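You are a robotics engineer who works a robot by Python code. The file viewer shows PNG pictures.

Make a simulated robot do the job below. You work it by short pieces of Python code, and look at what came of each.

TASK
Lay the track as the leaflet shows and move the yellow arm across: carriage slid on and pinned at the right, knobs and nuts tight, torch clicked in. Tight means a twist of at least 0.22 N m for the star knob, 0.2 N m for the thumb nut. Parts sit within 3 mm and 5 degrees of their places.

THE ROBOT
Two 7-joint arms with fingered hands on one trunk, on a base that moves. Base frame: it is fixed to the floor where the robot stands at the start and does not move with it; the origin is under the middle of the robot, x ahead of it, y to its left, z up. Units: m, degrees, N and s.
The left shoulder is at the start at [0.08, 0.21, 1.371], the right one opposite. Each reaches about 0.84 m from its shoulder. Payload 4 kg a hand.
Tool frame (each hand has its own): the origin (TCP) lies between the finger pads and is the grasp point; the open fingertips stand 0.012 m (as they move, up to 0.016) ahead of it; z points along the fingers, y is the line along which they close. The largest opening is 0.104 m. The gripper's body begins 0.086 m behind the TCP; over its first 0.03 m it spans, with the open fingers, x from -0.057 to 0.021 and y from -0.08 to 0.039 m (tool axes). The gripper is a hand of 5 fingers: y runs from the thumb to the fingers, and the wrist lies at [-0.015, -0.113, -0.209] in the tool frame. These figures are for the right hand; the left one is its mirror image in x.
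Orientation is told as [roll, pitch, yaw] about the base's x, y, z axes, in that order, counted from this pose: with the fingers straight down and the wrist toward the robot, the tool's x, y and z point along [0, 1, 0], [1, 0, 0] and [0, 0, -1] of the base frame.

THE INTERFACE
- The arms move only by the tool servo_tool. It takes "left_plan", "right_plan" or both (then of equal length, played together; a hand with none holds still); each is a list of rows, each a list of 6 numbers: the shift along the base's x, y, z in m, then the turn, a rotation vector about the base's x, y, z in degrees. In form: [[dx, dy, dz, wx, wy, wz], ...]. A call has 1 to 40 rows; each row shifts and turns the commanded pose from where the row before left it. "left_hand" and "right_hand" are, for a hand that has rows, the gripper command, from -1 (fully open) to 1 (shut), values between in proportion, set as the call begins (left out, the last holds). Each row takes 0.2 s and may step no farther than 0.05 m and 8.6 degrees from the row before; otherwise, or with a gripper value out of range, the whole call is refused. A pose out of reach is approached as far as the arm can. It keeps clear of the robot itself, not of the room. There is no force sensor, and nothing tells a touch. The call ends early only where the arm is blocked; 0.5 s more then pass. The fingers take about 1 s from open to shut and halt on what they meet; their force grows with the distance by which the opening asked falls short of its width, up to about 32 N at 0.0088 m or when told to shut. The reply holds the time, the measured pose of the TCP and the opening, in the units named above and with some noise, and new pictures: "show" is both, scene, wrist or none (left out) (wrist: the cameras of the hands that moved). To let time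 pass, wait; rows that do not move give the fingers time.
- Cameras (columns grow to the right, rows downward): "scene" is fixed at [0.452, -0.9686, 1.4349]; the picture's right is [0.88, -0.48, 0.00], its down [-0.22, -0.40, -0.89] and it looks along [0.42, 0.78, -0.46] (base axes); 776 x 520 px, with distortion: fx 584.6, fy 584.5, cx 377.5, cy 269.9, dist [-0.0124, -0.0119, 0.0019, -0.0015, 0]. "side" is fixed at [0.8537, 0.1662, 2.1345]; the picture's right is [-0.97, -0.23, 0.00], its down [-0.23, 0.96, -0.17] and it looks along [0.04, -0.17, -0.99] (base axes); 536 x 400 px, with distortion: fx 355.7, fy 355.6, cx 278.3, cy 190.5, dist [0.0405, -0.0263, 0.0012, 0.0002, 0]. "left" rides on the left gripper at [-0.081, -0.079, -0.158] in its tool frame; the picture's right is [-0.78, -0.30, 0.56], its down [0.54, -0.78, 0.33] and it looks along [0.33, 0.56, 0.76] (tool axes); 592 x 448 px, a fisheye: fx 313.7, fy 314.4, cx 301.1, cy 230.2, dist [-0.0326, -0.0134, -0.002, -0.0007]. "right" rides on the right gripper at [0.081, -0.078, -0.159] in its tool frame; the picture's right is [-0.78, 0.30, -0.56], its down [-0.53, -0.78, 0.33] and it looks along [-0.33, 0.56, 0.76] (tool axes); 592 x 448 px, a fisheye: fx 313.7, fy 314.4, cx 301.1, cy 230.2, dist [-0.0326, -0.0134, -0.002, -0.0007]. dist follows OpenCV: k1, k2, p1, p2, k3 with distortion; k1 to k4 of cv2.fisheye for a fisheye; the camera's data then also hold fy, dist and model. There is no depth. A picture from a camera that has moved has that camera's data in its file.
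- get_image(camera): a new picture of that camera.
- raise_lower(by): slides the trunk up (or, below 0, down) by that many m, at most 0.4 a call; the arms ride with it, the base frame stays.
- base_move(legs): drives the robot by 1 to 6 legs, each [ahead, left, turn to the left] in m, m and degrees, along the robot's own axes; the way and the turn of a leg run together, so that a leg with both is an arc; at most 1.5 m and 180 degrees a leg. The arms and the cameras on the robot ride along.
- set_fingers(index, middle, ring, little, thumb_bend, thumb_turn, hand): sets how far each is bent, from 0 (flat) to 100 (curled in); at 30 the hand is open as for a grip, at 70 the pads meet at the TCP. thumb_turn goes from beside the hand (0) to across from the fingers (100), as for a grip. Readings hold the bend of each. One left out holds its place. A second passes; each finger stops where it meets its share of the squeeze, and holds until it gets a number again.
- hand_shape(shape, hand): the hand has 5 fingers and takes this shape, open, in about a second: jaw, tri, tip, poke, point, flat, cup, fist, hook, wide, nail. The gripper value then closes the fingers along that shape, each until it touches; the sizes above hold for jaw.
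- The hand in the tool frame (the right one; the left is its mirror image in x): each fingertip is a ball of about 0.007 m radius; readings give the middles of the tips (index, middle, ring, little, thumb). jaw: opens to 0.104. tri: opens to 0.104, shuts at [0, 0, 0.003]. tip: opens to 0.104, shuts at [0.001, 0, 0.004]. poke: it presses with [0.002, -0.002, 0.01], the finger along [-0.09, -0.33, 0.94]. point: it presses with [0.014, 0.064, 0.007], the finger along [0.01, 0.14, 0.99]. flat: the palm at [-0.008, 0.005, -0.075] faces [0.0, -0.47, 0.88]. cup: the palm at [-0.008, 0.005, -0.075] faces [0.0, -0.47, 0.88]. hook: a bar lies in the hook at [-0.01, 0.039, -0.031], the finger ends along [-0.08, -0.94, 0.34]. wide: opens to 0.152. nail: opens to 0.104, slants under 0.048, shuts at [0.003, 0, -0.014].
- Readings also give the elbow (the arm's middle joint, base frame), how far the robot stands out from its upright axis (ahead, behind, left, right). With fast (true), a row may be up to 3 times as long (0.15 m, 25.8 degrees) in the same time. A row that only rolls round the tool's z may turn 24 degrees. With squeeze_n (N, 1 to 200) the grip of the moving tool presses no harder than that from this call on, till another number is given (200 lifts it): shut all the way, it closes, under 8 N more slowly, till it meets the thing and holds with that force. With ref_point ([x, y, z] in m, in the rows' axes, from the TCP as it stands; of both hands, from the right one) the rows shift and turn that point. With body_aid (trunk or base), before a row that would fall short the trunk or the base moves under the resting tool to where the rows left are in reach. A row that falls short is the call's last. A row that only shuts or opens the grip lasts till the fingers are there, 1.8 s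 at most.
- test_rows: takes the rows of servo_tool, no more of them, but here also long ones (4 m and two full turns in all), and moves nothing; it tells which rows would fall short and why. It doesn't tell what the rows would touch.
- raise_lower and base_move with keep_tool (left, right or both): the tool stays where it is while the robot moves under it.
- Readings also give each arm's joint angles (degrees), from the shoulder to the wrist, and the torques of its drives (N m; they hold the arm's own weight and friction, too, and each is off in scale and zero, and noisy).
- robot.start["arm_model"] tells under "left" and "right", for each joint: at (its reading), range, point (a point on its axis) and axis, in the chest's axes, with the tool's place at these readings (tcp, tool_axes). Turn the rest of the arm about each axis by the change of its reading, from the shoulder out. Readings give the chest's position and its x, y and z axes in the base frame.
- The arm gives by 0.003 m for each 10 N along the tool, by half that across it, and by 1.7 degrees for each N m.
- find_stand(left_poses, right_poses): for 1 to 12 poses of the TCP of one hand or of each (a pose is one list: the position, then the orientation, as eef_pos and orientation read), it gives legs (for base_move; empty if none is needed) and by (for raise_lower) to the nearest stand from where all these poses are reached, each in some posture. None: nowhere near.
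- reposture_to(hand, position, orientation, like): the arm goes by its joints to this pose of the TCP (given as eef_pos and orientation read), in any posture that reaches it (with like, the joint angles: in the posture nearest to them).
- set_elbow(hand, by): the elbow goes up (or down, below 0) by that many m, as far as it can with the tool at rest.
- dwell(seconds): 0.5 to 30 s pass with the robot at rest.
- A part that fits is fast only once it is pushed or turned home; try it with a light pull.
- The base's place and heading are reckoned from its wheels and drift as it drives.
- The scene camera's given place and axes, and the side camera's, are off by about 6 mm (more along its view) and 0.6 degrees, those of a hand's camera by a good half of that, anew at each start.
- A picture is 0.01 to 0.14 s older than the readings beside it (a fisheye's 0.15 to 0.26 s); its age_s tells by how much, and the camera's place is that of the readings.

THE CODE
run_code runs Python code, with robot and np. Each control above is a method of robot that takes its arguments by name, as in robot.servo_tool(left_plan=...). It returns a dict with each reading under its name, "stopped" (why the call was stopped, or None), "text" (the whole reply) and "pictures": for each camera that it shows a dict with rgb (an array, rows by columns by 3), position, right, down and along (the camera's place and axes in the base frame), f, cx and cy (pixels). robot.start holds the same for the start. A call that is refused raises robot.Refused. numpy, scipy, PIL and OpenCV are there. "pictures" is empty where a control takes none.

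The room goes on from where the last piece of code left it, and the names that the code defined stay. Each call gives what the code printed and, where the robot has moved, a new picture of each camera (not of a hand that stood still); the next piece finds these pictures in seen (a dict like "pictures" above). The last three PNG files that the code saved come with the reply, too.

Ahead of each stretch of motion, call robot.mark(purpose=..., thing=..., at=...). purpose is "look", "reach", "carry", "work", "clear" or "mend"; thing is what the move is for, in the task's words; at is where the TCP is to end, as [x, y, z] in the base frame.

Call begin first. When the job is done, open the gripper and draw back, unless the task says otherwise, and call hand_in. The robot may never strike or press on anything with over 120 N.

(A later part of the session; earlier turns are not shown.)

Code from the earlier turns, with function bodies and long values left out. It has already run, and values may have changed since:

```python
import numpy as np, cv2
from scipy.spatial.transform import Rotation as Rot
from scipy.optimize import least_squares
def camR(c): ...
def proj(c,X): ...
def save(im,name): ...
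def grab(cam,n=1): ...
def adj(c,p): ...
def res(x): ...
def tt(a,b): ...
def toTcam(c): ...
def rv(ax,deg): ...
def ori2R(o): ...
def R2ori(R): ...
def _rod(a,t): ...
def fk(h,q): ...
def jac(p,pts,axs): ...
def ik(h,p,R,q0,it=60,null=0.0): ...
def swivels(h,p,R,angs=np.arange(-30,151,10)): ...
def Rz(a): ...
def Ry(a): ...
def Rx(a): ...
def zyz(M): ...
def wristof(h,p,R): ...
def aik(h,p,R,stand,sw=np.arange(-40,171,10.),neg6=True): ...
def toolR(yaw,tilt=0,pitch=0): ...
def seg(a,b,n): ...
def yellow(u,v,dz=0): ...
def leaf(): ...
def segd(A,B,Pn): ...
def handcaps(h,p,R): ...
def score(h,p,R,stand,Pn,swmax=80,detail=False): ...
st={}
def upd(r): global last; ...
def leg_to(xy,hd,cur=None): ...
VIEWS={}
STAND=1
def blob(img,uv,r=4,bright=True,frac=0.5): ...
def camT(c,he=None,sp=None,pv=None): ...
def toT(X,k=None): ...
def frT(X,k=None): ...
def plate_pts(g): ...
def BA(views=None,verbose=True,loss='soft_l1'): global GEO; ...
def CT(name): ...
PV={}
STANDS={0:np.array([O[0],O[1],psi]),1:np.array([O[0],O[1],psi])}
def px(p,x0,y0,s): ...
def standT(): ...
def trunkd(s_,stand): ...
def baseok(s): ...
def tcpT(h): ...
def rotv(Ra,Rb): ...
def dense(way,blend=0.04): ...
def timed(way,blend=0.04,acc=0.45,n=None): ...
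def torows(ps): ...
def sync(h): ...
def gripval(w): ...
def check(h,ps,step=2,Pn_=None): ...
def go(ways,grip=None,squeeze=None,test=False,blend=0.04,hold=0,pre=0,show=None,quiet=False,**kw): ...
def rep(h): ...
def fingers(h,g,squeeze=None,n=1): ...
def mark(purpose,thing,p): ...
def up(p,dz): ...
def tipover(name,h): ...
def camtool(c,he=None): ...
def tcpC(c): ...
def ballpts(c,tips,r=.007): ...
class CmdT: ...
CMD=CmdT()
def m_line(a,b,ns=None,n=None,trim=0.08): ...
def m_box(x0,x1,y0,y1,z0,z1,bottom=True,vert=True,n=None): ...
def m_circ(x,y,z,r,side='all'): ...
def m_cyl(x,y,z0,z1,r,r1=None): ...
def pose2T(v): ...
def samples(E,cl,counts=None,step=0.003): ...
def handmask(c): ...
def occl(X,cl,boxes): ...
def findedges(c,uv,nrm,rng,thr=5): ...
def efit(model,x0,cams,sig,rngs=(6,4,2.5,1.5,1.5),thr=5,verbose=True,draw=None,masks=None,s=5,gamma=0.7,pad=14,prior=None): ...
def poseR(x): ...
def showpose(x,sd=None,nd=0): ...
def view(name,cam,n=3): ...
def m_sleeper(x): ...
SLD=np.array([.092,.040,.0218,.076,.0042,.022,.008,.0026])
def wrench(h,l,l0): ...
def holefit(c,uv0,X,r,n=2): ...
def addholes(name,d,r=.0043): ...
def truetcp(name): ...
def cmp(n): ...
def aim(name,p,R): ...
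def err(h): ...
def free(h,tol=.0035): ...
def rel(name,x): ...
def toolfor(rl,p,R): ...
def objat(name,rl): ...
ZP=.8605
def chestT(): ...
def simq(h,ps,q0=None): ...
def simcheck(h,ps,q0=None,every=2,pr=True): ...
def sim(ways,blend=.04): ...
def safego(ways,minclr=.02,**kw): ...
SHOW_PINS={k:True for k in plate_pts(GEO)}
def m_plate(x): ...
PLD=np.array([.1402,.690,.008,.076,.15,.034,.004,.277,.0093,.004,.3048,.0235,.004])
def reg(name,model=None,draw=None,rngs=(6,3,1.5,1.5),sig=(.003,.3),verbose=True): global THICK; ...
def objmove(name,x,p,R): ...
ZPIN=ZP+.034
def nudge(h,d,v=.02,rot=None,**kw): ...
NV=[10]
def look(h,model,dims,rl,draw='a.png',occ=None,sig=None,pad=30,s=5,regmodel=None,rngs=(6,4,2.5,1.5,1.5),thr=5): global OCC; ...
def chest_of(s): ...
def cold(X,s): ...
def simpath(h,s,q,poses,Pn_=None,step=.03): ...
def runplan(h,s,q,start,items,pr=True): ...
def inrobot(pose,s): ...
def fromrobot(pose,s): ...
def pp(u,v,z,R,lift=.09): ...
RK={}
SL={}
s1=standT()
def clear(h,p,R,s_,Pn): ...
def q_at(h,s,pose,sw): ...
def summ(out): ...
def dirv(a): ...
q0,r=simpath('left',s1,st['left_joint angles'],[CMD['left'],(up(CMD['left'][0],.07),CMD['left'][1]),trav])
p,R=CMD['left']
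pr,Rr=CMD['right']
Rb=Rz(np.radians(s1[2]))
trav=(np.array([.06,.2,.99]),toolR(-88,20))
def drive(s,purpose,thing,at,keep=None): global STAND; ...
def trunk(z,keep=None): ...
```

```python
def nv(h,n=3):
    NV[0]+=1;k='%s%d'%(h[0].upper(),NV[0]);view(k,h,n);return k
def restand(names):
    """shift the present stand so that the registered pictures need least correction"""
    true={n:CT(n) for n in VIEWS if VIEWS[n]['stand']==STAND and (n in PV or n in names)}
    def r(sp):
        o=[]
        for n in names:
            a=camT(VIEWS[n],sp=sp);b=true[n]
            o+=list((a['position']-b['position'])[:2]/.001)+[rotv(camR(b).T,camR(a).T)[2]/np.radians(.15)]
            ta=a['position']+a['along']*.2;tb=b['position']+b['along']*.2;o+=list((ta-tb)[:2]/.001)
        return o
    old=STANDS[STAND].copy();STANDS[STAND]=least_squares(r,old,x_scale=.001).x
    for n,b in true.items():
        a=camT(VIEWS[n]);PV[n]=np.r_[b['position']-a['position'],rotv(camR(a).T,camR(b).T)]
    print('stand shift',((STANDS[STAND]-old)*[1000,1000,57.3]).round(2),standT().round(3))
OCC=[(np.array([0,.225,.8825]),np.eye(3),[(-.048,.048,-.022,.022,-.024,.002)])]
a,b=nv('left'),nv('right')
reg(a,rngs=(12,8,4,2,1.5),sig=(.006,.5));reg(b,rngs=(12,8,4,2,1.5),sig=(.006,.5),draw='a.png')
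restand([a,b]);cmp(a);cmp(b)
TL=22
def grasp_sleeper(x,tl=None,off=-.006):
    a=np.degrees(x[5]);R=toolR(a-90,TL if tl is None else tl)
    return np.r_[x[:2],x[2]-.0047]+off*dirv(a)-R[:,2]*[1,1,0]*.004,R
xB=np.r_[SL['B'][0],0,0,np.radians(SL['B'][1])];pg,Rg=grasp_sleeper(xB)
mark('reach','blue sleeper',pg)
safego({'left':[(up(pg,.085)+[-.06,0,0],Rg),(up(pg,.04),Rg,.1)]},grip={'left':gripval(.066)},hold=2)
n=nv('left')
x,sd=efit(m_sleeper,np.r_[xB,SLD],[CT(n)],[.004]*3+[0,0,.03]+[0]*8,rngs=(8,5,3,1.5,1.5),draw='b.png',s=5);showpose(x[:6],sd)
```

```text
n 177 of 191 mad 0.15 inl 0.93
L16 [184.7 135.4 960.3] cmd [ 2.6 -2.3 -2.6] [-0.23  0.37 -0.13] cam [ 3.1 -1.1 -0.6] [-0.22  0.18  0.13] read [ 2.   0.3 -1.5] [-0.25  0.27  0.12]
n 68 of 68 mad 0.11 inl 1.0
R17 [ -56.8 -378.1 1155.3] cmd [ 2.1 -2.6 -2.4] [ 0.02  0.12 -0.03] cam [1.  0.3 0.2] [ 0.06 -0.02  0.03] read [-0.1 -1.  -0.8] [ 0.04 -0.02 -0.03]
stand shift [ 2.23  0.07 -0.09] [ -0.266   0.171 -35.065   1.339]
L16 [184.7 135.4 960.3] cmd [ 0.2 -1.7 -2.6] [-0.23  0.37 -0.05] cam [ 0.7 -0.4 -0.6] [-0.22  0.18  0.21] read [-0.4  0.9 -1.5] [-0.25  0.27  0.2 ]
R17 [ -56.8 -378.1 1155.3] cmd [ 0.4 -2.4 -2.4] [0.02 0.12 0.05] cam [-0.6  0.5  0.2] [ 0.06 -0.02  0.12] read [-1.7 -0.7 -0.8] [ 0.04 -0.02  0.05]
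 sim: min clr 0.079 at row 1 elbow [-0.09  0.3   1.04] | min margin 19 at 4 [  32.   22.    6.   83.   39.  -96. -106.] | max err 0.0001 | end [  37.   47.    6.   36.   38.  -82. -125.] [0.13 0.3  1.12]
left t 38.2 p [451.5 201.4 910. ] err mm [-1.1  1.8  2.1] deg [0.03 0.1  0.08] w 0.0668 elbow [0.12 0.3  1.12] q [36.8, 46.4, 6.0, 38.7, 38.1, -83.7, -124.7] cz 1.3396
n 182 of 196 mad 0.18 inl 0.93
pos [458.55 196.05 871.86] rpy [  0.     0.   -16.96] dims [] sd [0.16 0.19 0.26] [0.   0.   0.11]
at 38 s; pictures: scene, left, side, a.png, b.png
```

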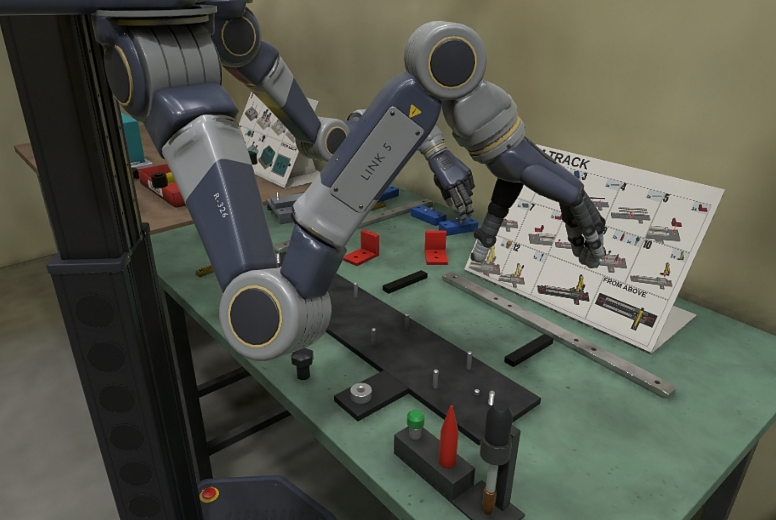

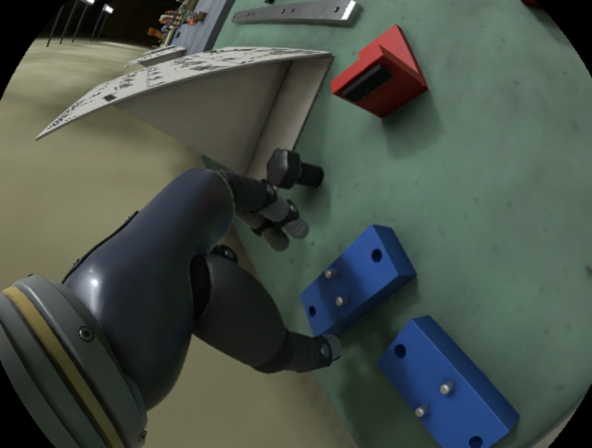

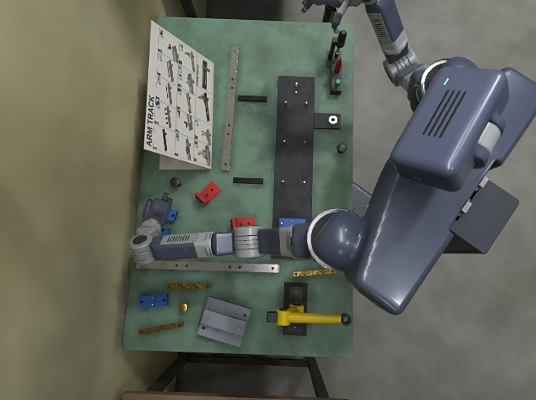

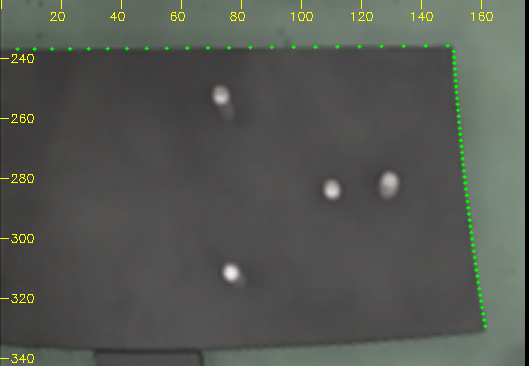

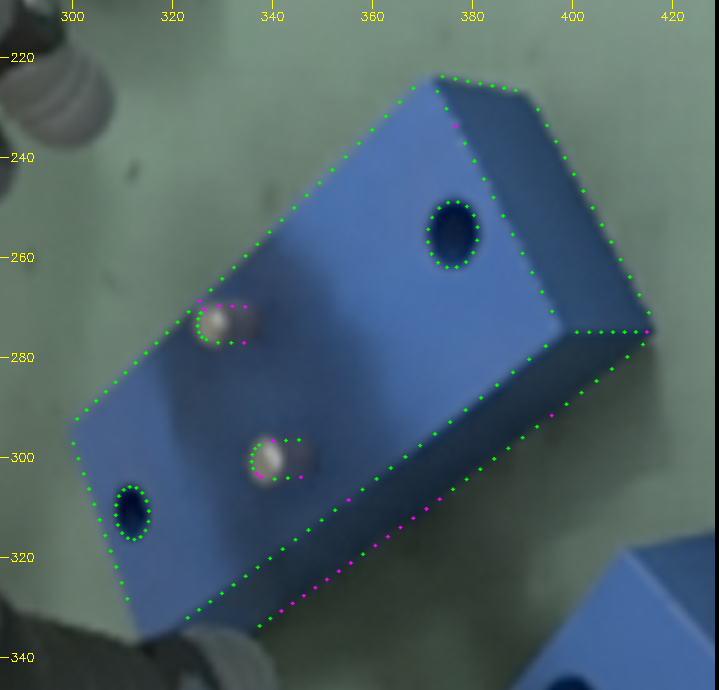

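```python
def pick(h,n,pg,Rg,w,sq,model,x,dims,v=.06,draw='a.png',sig=None):
    p,R=aim(n,pg,Rg)
    go({h:[(up(p,.018),R,.09,.01),(p,R,v)]},grip={h:gripval(w)} if w else None)
    if not free(h): return None,None
    fingers(h,1,sq)
    m=nv(h);PV[m]=PV.get(n,np.zeros(6)).copy()
    xx,sd=efit(model,np.r_[x[:6],dims],[CT(m)],(sig or [.003]*3+[.03]*3)+[0]*len(dims),draw=draw,s=5);showpose(xx[:6],sd)
    return m,xx
pg,Rg=grasp_sleeper(x)
m,xs=pick('left',n,pg,Rg,.057,15,m_sleeper,x,SLD)
if m:
    RL=rel(m,xs);print(RL[0])
    ph,Rh=toolfor(RL,[0,-.225,ZPIN+.007+.022],np.eye(3));p0,R0_=CMD['left']
    way=[(up(p0,.09)+[-.01,.01,0],R0_,.15),([.22,.16,.97],Rh),(up(ph,.045),Rh,.2),(ph,Rh,.06)]
    sim({'left':way})
```

```text
left t 39.3 p [450.9 199.3 866.7] err mm [-0.5  2.8  2.2] deg [-0.1  -0.16  0.14] w 0.0562 elbow [0.12 0.3  1.12] q [36.8, 46.9, 6.6, 29.4, 38.9, -76.7, -130.3] cz 1.3396
left t 41.0 p [450.6 199.4 866.4] err mm [-0.8  2.9  1.9] deg [-0.1  -0.16  0.14] w 0.0351 elbow [0.12 0.3  1.12] q [36.8, 46.8, 6.6, 29.5, 38.9, -76.7, -130.3] cz 1.3396
[58.0, 58.0, 98.0, 99.0, 55.0, 100.0] [[-0.0094, 0.0227, 0.0035], [0.0094, 0.0247, 0.003], [0.0257, -0.0072, -0.0603], [0.0351, -0.008, -0.066], [-0.0001, -0.026, 0.0025]]
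n 104 of 116 mad 0.15 inl 0.92
pos [459.6  196.24 871.24] rpy [  0.22  -0.85 -16.7 ] dims [] sd [0.22 0.33 0.34] [0.35 0.25 0.21]
[ 0.009  -0.0001 -0.0017]
 sim: min clr 0.079 at row 15 elbow [-0.07  0.3   1.04] | min margin 21 at 5 [  31.   22.    7.   85.   38.  -94. -103.] | max err 0.0001 | end [-29.  30. -38.  72.  -9. -62.   9.] [-0.01  0.18  1.07]
at 41 s; pictures: scene, left, side, a.png
```

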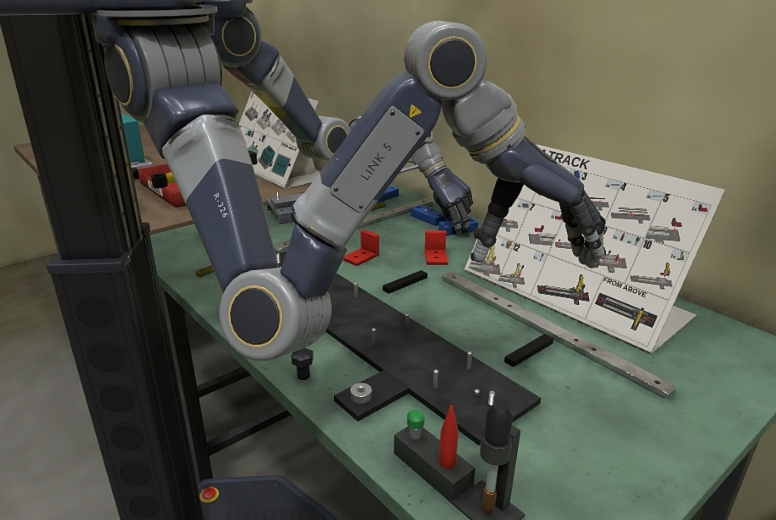

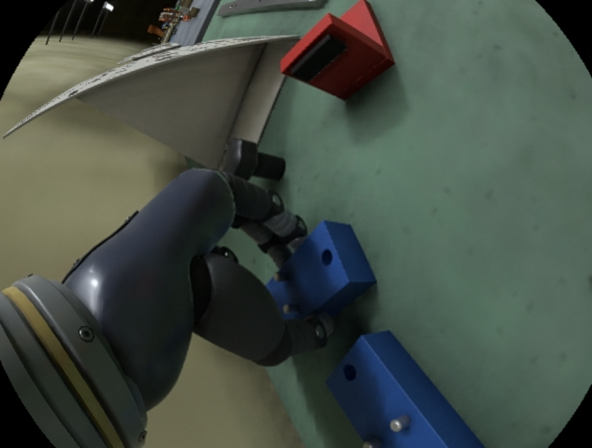

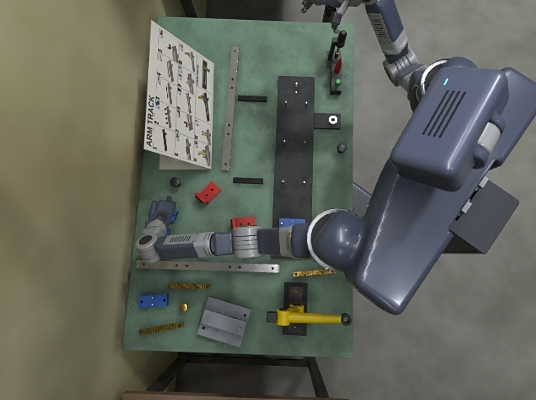

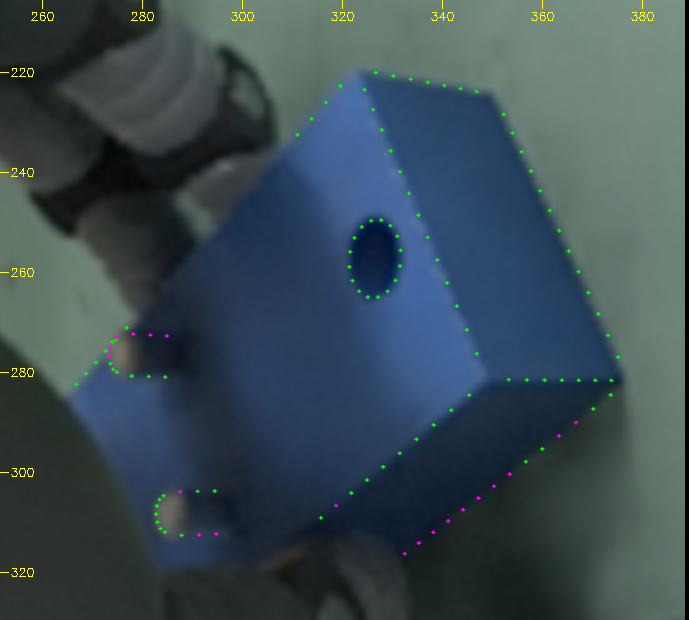

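```python
def rebias(h,d): p,R=CMD[h];CMD[h]=(p+np.array(d)/1000,R)
rebias('left',[-.5,2,1.8]);rebias('right',[-1,2,1.8])
mark('carry','blue sleeper',toolfor(RL,[0,-.225,ZP+.022],np.eye(3))[0])
safego({'left':way},hold=3)
n,xs=look('left',m_sleeper,SLD,RL,draw='both')
```

```text
sim: min clr 0.079 at row 15 elbow [-0.07  0.3   1.04] | min margin 21 at 5 [  31.   22.    7.   85.   38.  -94. -102.] | max err 0.0001 | end [-29.  30. -38.  72.  -9. -62.   9.] [-0.01  0.18  1.07]
left t 47.0 p [  -8.2 -227.5  919.2] err mm [-0.4 -2.3  0.5] deg [-0.22  0.02  0.31] w 0.0334 elbow [-0.01  0.18  1.07] q [-28.8, 29.3, -38.7, 72.5, -9.1, -62.2, 9.3] cz 1.3397
n 171 of 177 mad 0.14 inl 0.92
L20 [  -7.9 -225.   919.4] cmd [ 0.1 -0.1 -0.7] [ 0.08  0.15 -0.28] cam [ 0.2 -2.5 -0.5] [0.   0.07 0.01] read [-0.3 -2.4 -0.2] [-0.15  0.17  0.02]
n 99 of 111 mad 0.16 inl 0.9
pos [   0.2  -224.6   923.31] rpy [-0.72  2.57  1.14] dims [] sd [0.31 0.27 0.33] [0.37 0.27 0.23]
 slip mm [-0.  -0.2  1. ] deg [-0.3 -2.7 -1.1] torq [0.4, 11.62, 1.56, 6.26, -0.69, 0.96, -0.06]
at 47 s; pictures: scene, left, side, r.png, a.png
```

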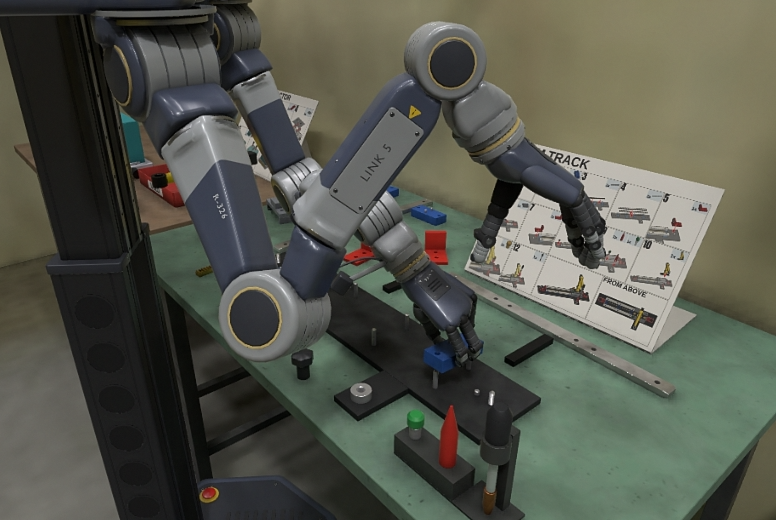

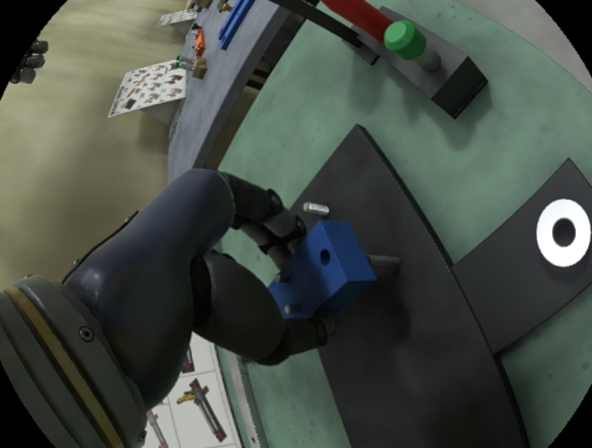

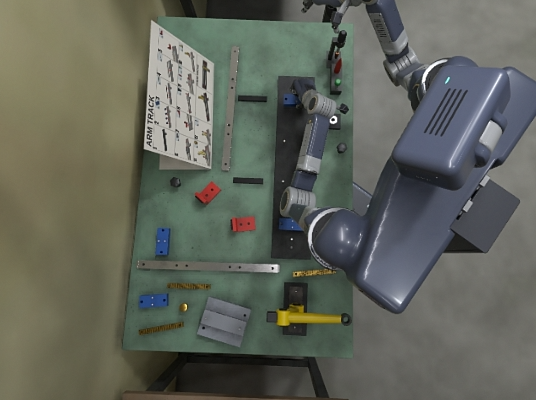

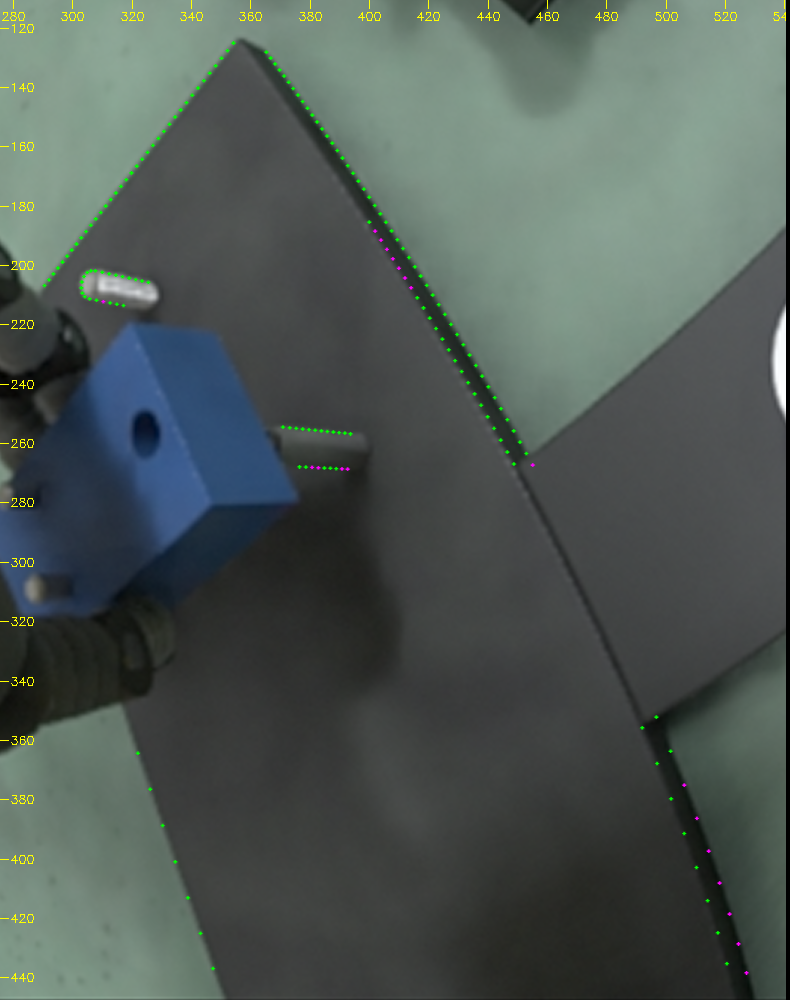

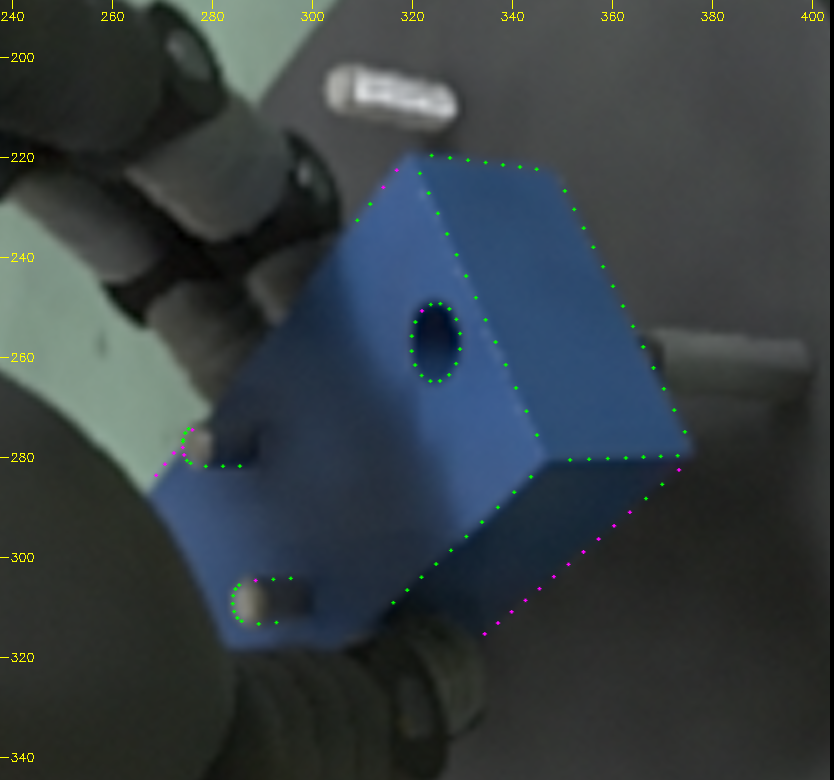

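```python
keep=dict(SHOW_PINS);SHOW_PINS.update({k:True for k in SHOW_PINS});o_=OCC;OCC=[]
THICK=.004
x_,sd=efit(m_plate,np.r_[0,0,ZP,0,0,0,PLD],[CT('S0')],[0]*19,rngs=(2,1.2,1.2),thr=6,draw='r.png',s=4,cadj=(.002,.1));print(LASTADJ*[1000,1000,1000,57,57,57])
a=LASTADJ[0];PV['S0']=np.r_[PV['S0'][:3]+a[:3],(Rot.from_rotvec(a[3:])*Rot.from_rotvec(PV['S0'][3:])).as_rotvec()]
x_,sd=efit(m_plate,np.r_[0,0,ZP,0,0,0,PLD],[CT('T0')],[0]*19,rngs=(2,1.2,1.2),thr=6,cadj=(.002,.1));print(LASTADJ*[1000,1000,1000,57,57,57])
SHOW_PINS.update(keep);OCC=o_;THICK=.022
def fixedview(cam,n=4):
    c=grab(cam,n);k='S0' if cam=='scene' else 'T0';o=CT(k);o['rgb']=c['rgb'];return o
def armmask(c,hs=('left','right')):
    m=np.zeros(c['rgb'].shape[:2],np.uint8)
    def cap(a,b,r):
        for t in np.linspace(0,1,12):
            X=a+(b-a)*t;d=(X-c['position'])@c['along']
            if d>.05: u=proj(c,X)[0];cv2.circle(m,(int(round(u[0])),int(round(u[1]))),int(np.ceil(r*c['f']/d))+1,1,-1)
    pc,Rc=chestT()
    for h in hs:
        p,R=tcpT(h);pts=fk(h,st[h+'_joint angles'])[2]@Rc.T+pc;s=-1 if h=='left' else 1
        cap(pts[1],pts[3],.055);cap(pts[3],pts[5],.05)
        for a,b,r in handcaps(h,p,R): cap(a,b,r)
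        for t,k in zip(st[h+'_fingertips'],[(.012,.035,-.06),(-.008,.035,-.06),(-.027,.03,-.06),(-.045,.025,-.065),(0,-.045,-.06)]):
            cap(p+R@np.array(t),p+R@np.array([k[0]*s,k[1]+(max(0,t[1]-.02)*.5 if k[1]>0 else 0),k[2]]),.011)
    return m
Sn=fixedview('scene')
x2,sd=efit(m_sleeper,np.r_[xs[:6],SLD],[CT(n),Sn],[.002]*3+[.03]*3+[0]*8,rngs=(3,2,1.5,1.2),masks=[handmask(CT(n)),armmask(Sn)],draw='a.png',s=9,thr=4);showpose(x2[:6],sd)
```

```text
n 563 of 610 mad 0.17 inl 0.85
[[-0.0308 -0.1445  0.7016 -0.0239  0.0576  0.0031]]
n 602 of 612 mad 0.18 inl 0.96
[[-0.1818 -0.5773 -1.7427 -0.0114  0.0214  0.0659]]
n 192 of 203 mad 0.26 inl 0.89
pos [  -0.18 -224.33  923.63] rpy [-0.85  2.98  1.08] dims [] sd [0.14 0.12 0.17] [0.3  0.21 0.17]
at 47 s; pictures: r.png, a.png
```

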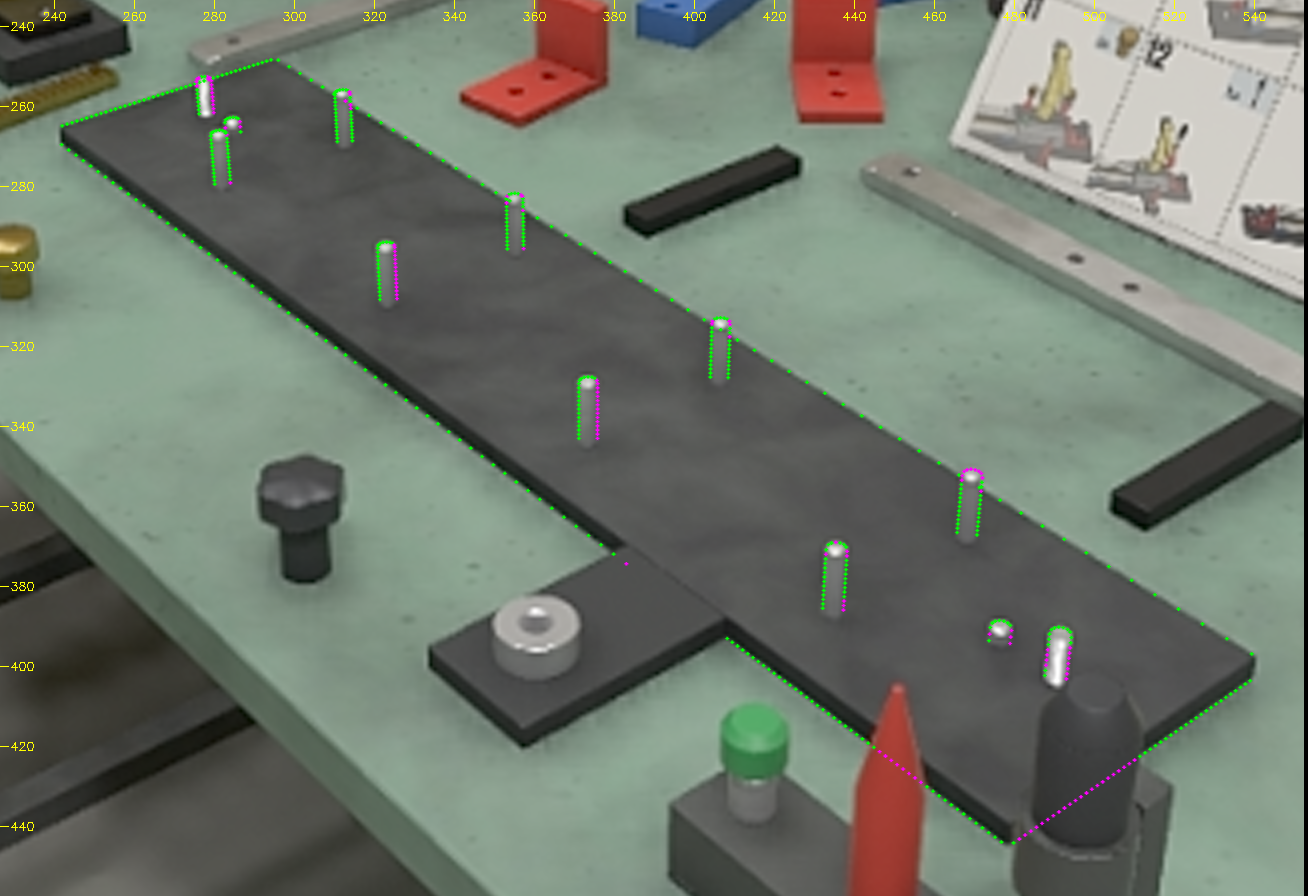

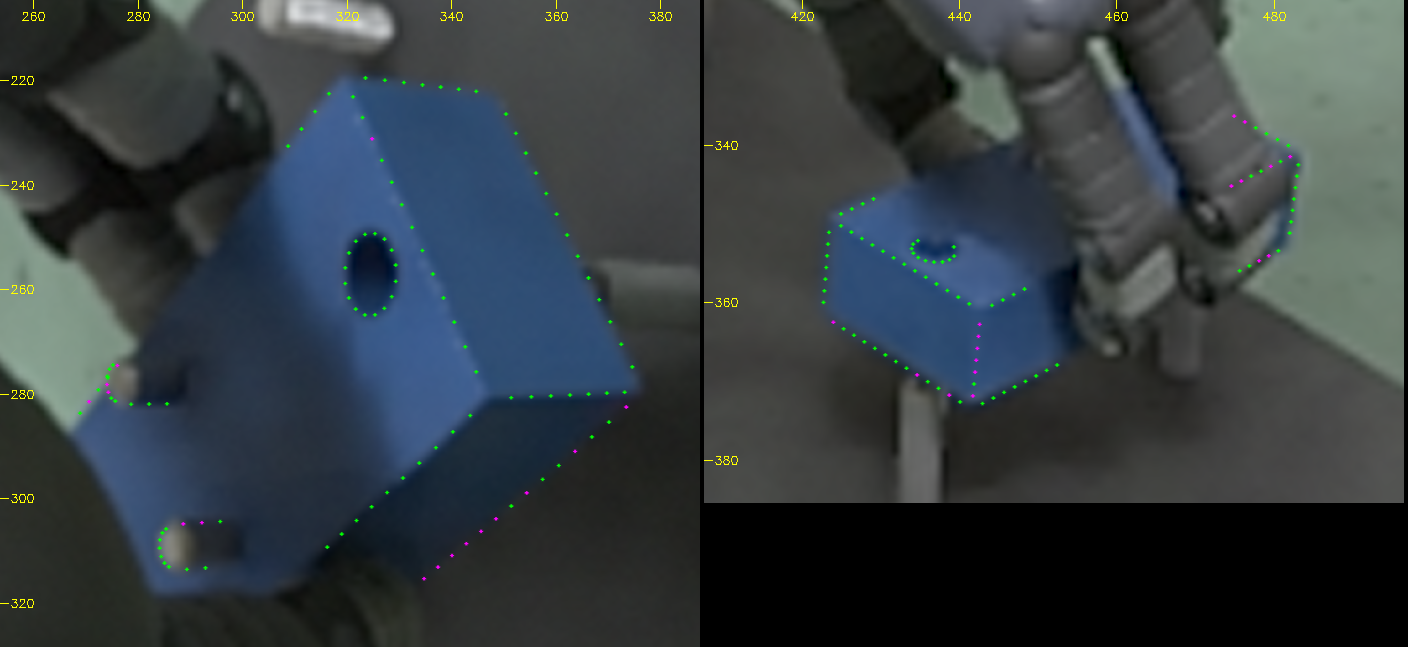

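```python
RL=rel(n,x2)
p1,R1_=objmove(n,x2,[0,-.225,ZPIN+.002+.022],np.eye(3))
go({'left':[(p1,R1_,.025)]},hold=3)
n,xs=look('left',m_sleeper,SLD,RL)
```

```text
left t 48.5 p [  -7.2 -225.6  913.3] err mm [0.1 0.  0.1] deg [ 0.06 -0.02  0.4 ] w 0.0333 elbow [-0.01  0.18  1.07] q [-29.7, 29.6, -39.8, 70.9, -11.3, -62.3, 9.3] cz 1.3397
n 181 of 186 mad 0.16 inl 0.91
L21 [  -7.1 -224.5  913.2] cmd [-0.3 -1.1 -0. ] [-0.09  0.3  -0.38] cam [ 0.1 -2.   1. ] [-0.14  0.11 -0.02] read [-0.1 -1.1  0.1] [-0.03  0.28  0.02]
n 103 of 115 mad 0.18 inl 0.9
pos [   1.   -224.29  917.46] rpy [ 0.46 -0.75 -0.74] dims [] sd [0.3  0.24 0.29] [0.34 0.26 0.23]
 slip mm [0.5 0.3 0.6] deg [-0.1  0.6  0.9] torq [0.53, 11.38, 1.24, 6.19, -0.71, 0.9, -0.09]
at 49 s; pictures: scene, left, side, a.png
```

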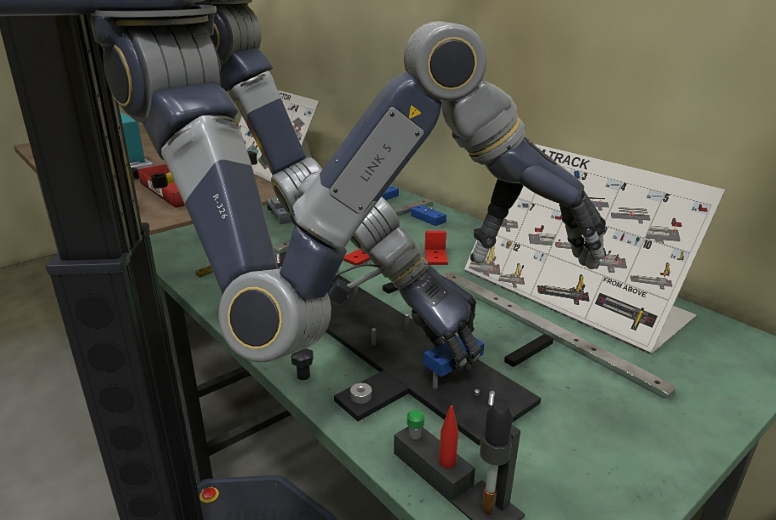

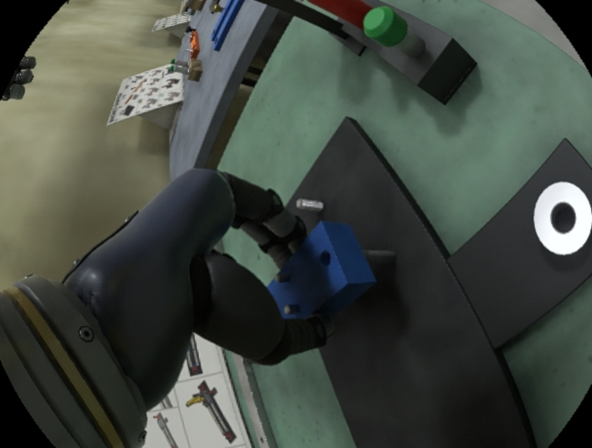

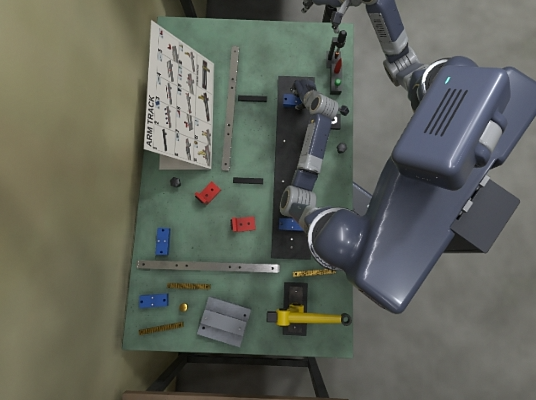

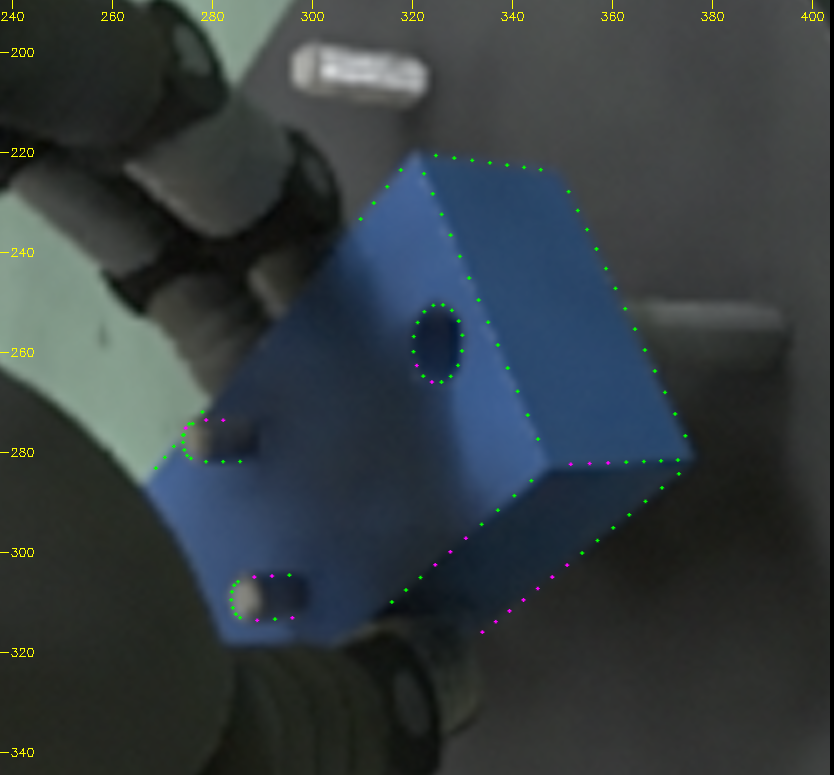

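```python
def twoview(n,model,x,dims,cams=('scene',),draw=None,sig=None,thr=4,rngs=(3,2,1.5,1.2)):
    cs=[fixedview(c) for c in cams]
    x2,sd=efit(model,np.r_[x[:6],dims],[CT(n)]+cs,(sig or [.002]*3+[.03]*3)+[0]*len(dims),rngs=rngs,masks=[handmask(CT(n))]+[armmask(c) for c in cs],draw=draw,s=8,thr=thr);showpose(x2[:6],sd);return x2
x2=twoview(n,m_sleeper,xs,SLD)
xm=(x2+xs)/2;RL=rel(n,xm)
p1,R1_=objmove(n,xm,[0,-.225,ZPIN-.005+.022],np.eye(3));print(p1-CMD['left'][0])
mark('work','blue sleeper',up(p1,-.029))
go({'left':[(up(p1,.006),R1_,.01,.001),(p1,R1_,.015)]},hold=2)
n,xs=look('left',m_sleeper,SLD,RL,draw=None)
```

```text
n 201 of 213 mad 0.34 inl 0.81
pos [   0.64 -224.03  917.83] rpy [ 0.21 -0.26 -1.12] dims [] sd [0.15 0.12 0.16] [0.32 0.22 0.17]
[-0.0009 -0.001  -0.0061]
left t 50.1 p [  -7.7 -226.7  908.3] err mm [ 0.6 -0.1  1.2] deg [ 0.2  -0.12 -0.02] w 0.0335 elbow [-0.01  0.18  1.07] q [-30.0, 29.4, -39.7, 69.9, -11.9, -61.3, 10.6] cz 1.3397
n 178 of 181 mad 0.21 inl 0.9
L22 [  -7.9 -225.3  907.3] cmd [-0.3 -1.3 -0.2] [-0.13  0.49  0.01] cam [ 0.6 -1.9  0.8] [-0.03  0.13  0.02] read [ 0.3 -1.4  1. ] [ 0.07  0.36 -0.02]
n 109 of 116 mad 0.19 inl 0.88
pos [   0.16 -224.85  911.57] rpy [ 0.08 -0.74 -0.02] dims [] sd [0.3  0.23 0.3 ] [0.32 0.26 0.21]
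 slip mm [ 0.1 -0.   0.2] deg [ 0.2  0.5 -0.3] torq [0.56, 11.46, 1.79, 6.52, -0.81, 0.91, -0.07]
at 50 s; pictures: scene, left, side
```

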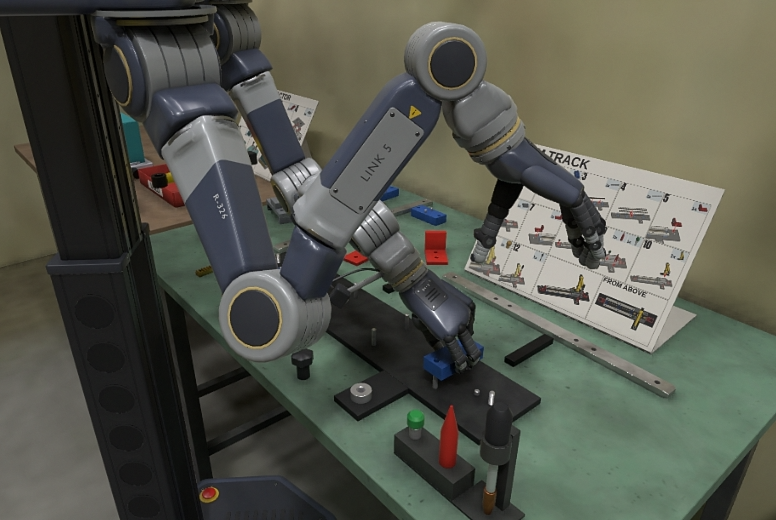

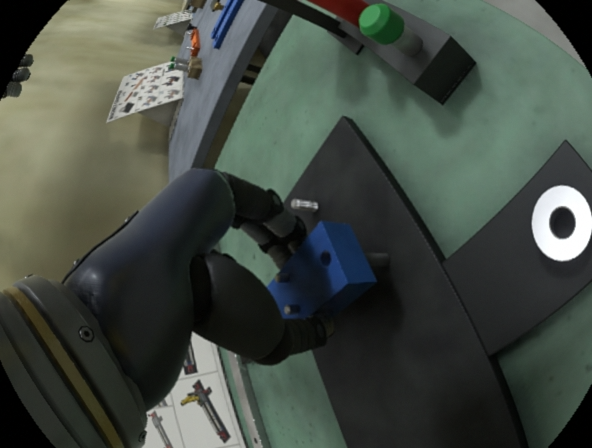

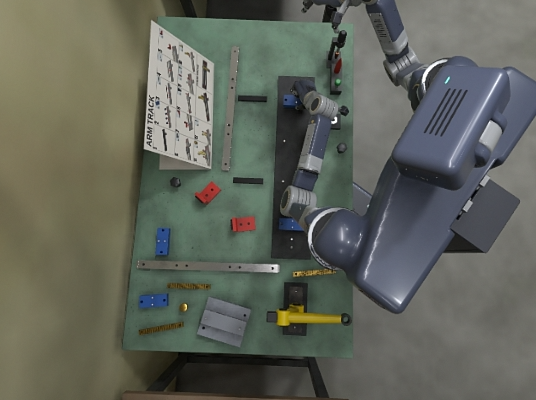

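```python
p,R=CMD['left']
go({'left':[(up(p,-(xs[2]-ZP-.022)-.0012),R,.05)]},hold=2)
n,xs=look('left',m_sleeper,SLD,RL,draw=None)
xC=np.r_[SL['C'][0],0,0,np.radians(SL['C'][1])]
p,R=CMD['left'];s=standT()
for tl in(0,8,15):
    pg,Rg=grasp_sleeper(xC,tl,0);Rp=toolR(-90,tl)
    it=[('to C',[(up(p,.075),R),(np.array([.2,.17,.99]),toolR(-35,tl)),(up(pg,.09)+[-.05,-.01,0],Rg),(pg,Rg)]),('put',[(up(pg,.09),Rg),(np.array([.2,.15,.98]),toolR(-45,tl)),(np.array([0,-.075,.96]),Rp),(np.array([0,-.075,.877]),Rp)])]
    print(tl);runplan('left',s,st['left_joint angles'],(p,R),it)
```

```text
left t 51.4 p [  -9.  -227.2  878.8] err mm [-0.7 -0.6  2. ] deg [ 0.1  -0.12 -0.02] w 0.0339 elbow [-0.02  0.18  1.07] q [-30.7, 28.7, -39.9, 64.9, -13.6, -56.3, 13.1] cz 1.3398
n 153 of 155 mad 0.26 inl 0.76
L23 [  -7.4 -225.9  878.3] cmd [-0.8 -0.7 -1.5] [-0.09  0.43 -0.01] cam [-0.4 -1.8  0.7] [0.02 0.11 0.  ] read [-1.5 -1.3  0.5] [ 0.01  0.31 -0.03]
n 96 of 114 mad 0.2 inl 0.95
pos [   0.37 -225.41  882.94] rpy [ 0.09 -0.94  0.18] dims [] sd [0.37 0.26 0.33] [0.35 0.28 0.21]
 slip mm [-0.1 -0.1 -0.2] deg [ 0.3  0.8 -0.5] torq [-0.12, 10.06, 1.03, 4.92, -0.21, 0.53, -0.05]
0
   to C {'clr': 79, 'col': 76, 'mg': 22, 'j': 4, 'q4': 61, 'err': np.float64(0.0)} [ 31.  27.  11.  62.  -2. -52.  -5.]
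   put {'clr': 79, 'col': 82, 'mg': 25, 'j': 4, 'q4': 66, 'err': np.float64(0.0)} [ -6.  -0. -29.  95.  14. -61. -23.]
8
   to C {'clr': 79, 'col': 76, 'mg': 21, 'j': 4, 'q4': 61, 'err': np.float64(0.0)} [ 28.  27.   8.  61. -13. -52.   2.]
   put {'clr': 79, 'col': 76, 'mg': 23, 'j': 4, 'q4': 66, 'err': np.float64(0.0)} [ -8.  -2. -32.  97.   2. -57. -19.]
15
   to C {'clr': 79, 'col': 75, 'mg': 21, 'j': 4, 'q4': 60, 'err': np.float64(0.0)} [ 26.  28.   5.  60. -22. -52.   7.]
   put {'clr': 79, 'col': 74, 'mg': 22, 'j': 4, 'q4': 65, 'err': np.float64(0.0)} [ -9.  -4. -35.  97.  -8. -55. -14.]
at 51 s; pictures: scene, left, side
```

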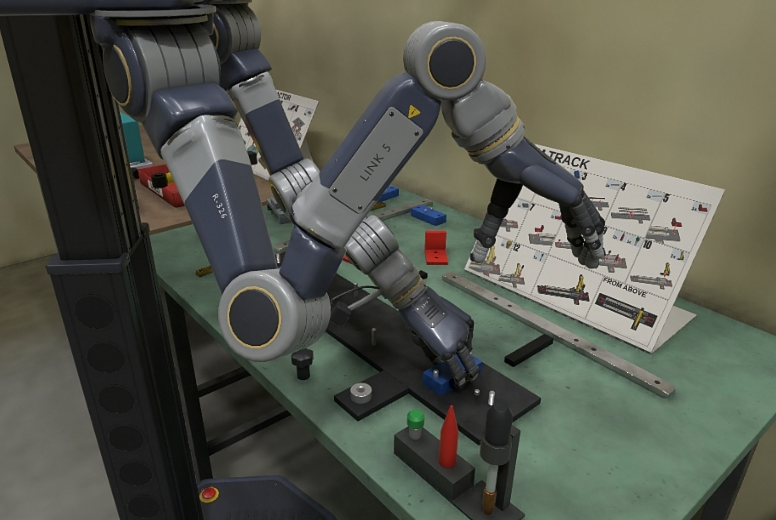

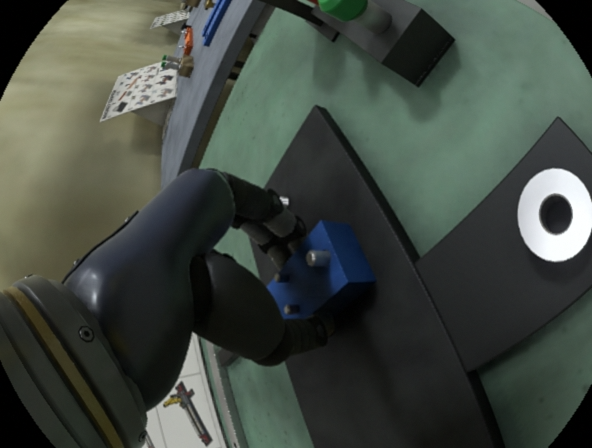

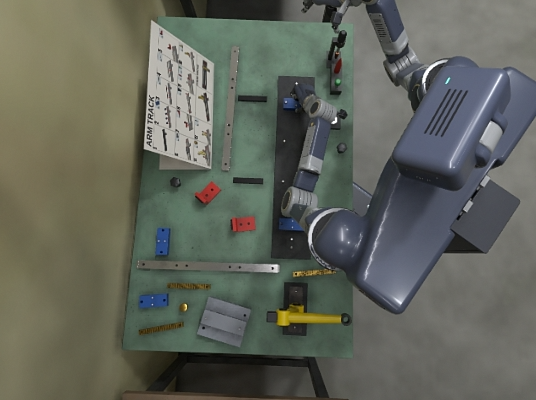

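```python
SHOW_PINS['P4n']=SHOW_PINS['P4f']=False
def release(h,w,dz=.0012):
    p,R=CMD[h];go({h:[(up(p,dz),R,.02)]},grip={h:gripval(w)},squeeze=200,hold=1,quiet=True)
def grasp_sleeper(x,tl,off=0,f=-90):
    a=np.degrees(x[5]);R=toolR(a+f,tl)
    return np.r_[x[:2],x[2]-.006+abs(tl)*.00006]+off*dirv(a)-R[:,2]*[1,1,0]*.004,R
pg,Rg=grasp_sleeper(xC,0)
mark('clear','blue sleeper',up(CMD['left'][0],.075))
release('left',.052)
p,R=CMD['left']
mark('reach','blue sleeper',pg)
safego({'left':[(up(p,.085),R,.15),(np.array([.2,.15,.98]),toolR(-40,8)),(up(pg,.085)+[-.03,-.01,0],Rg),(up(pg,.04),Rg,.1)]},hold=2,blend=.06)
n=nv('left')
x,sd=efit(m_sleeper,np.r_[xC,SLD],[CT(n)],[.004]*3+[0,0,.03]+[0]*8,rngs=(8,5,3,1.5,1.5),draw='b.png',s=5);showpose(x[:6],sd)
```

```text
sim: min clr 0.079 at row 16 elbow [-0.08  0.29  1.04] | min margin 25 at 12 [ 10.  -9. -10. 122.  -2. -75. -15.] | max err 0.0001 | end [ 31.  29.  11.  67.  -2. -59.  -5.] [0.04 0.28 1.07]
left t 58.3 p [451.3 299.5 908.2] err mm [-1.7 -0.4  1.6] deg [-0.1  -0.   -0.16] w 0.0521 elbow [0.04 0.28 1.07] q [30.7, 27.9, 10.8, 68.7, -1.7, -59.2, -5.3] cz 1.3395
n 147 of 157 mad 0.15 inl 0.95
pos [452.18 299.96 870.8 ] rpy [ 0.    0.   91.58] dims [] sd [0.17 0.12 0.38] [0.   0.   0.14]
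at 58 s; pictures: scene, left, side, b.png
```

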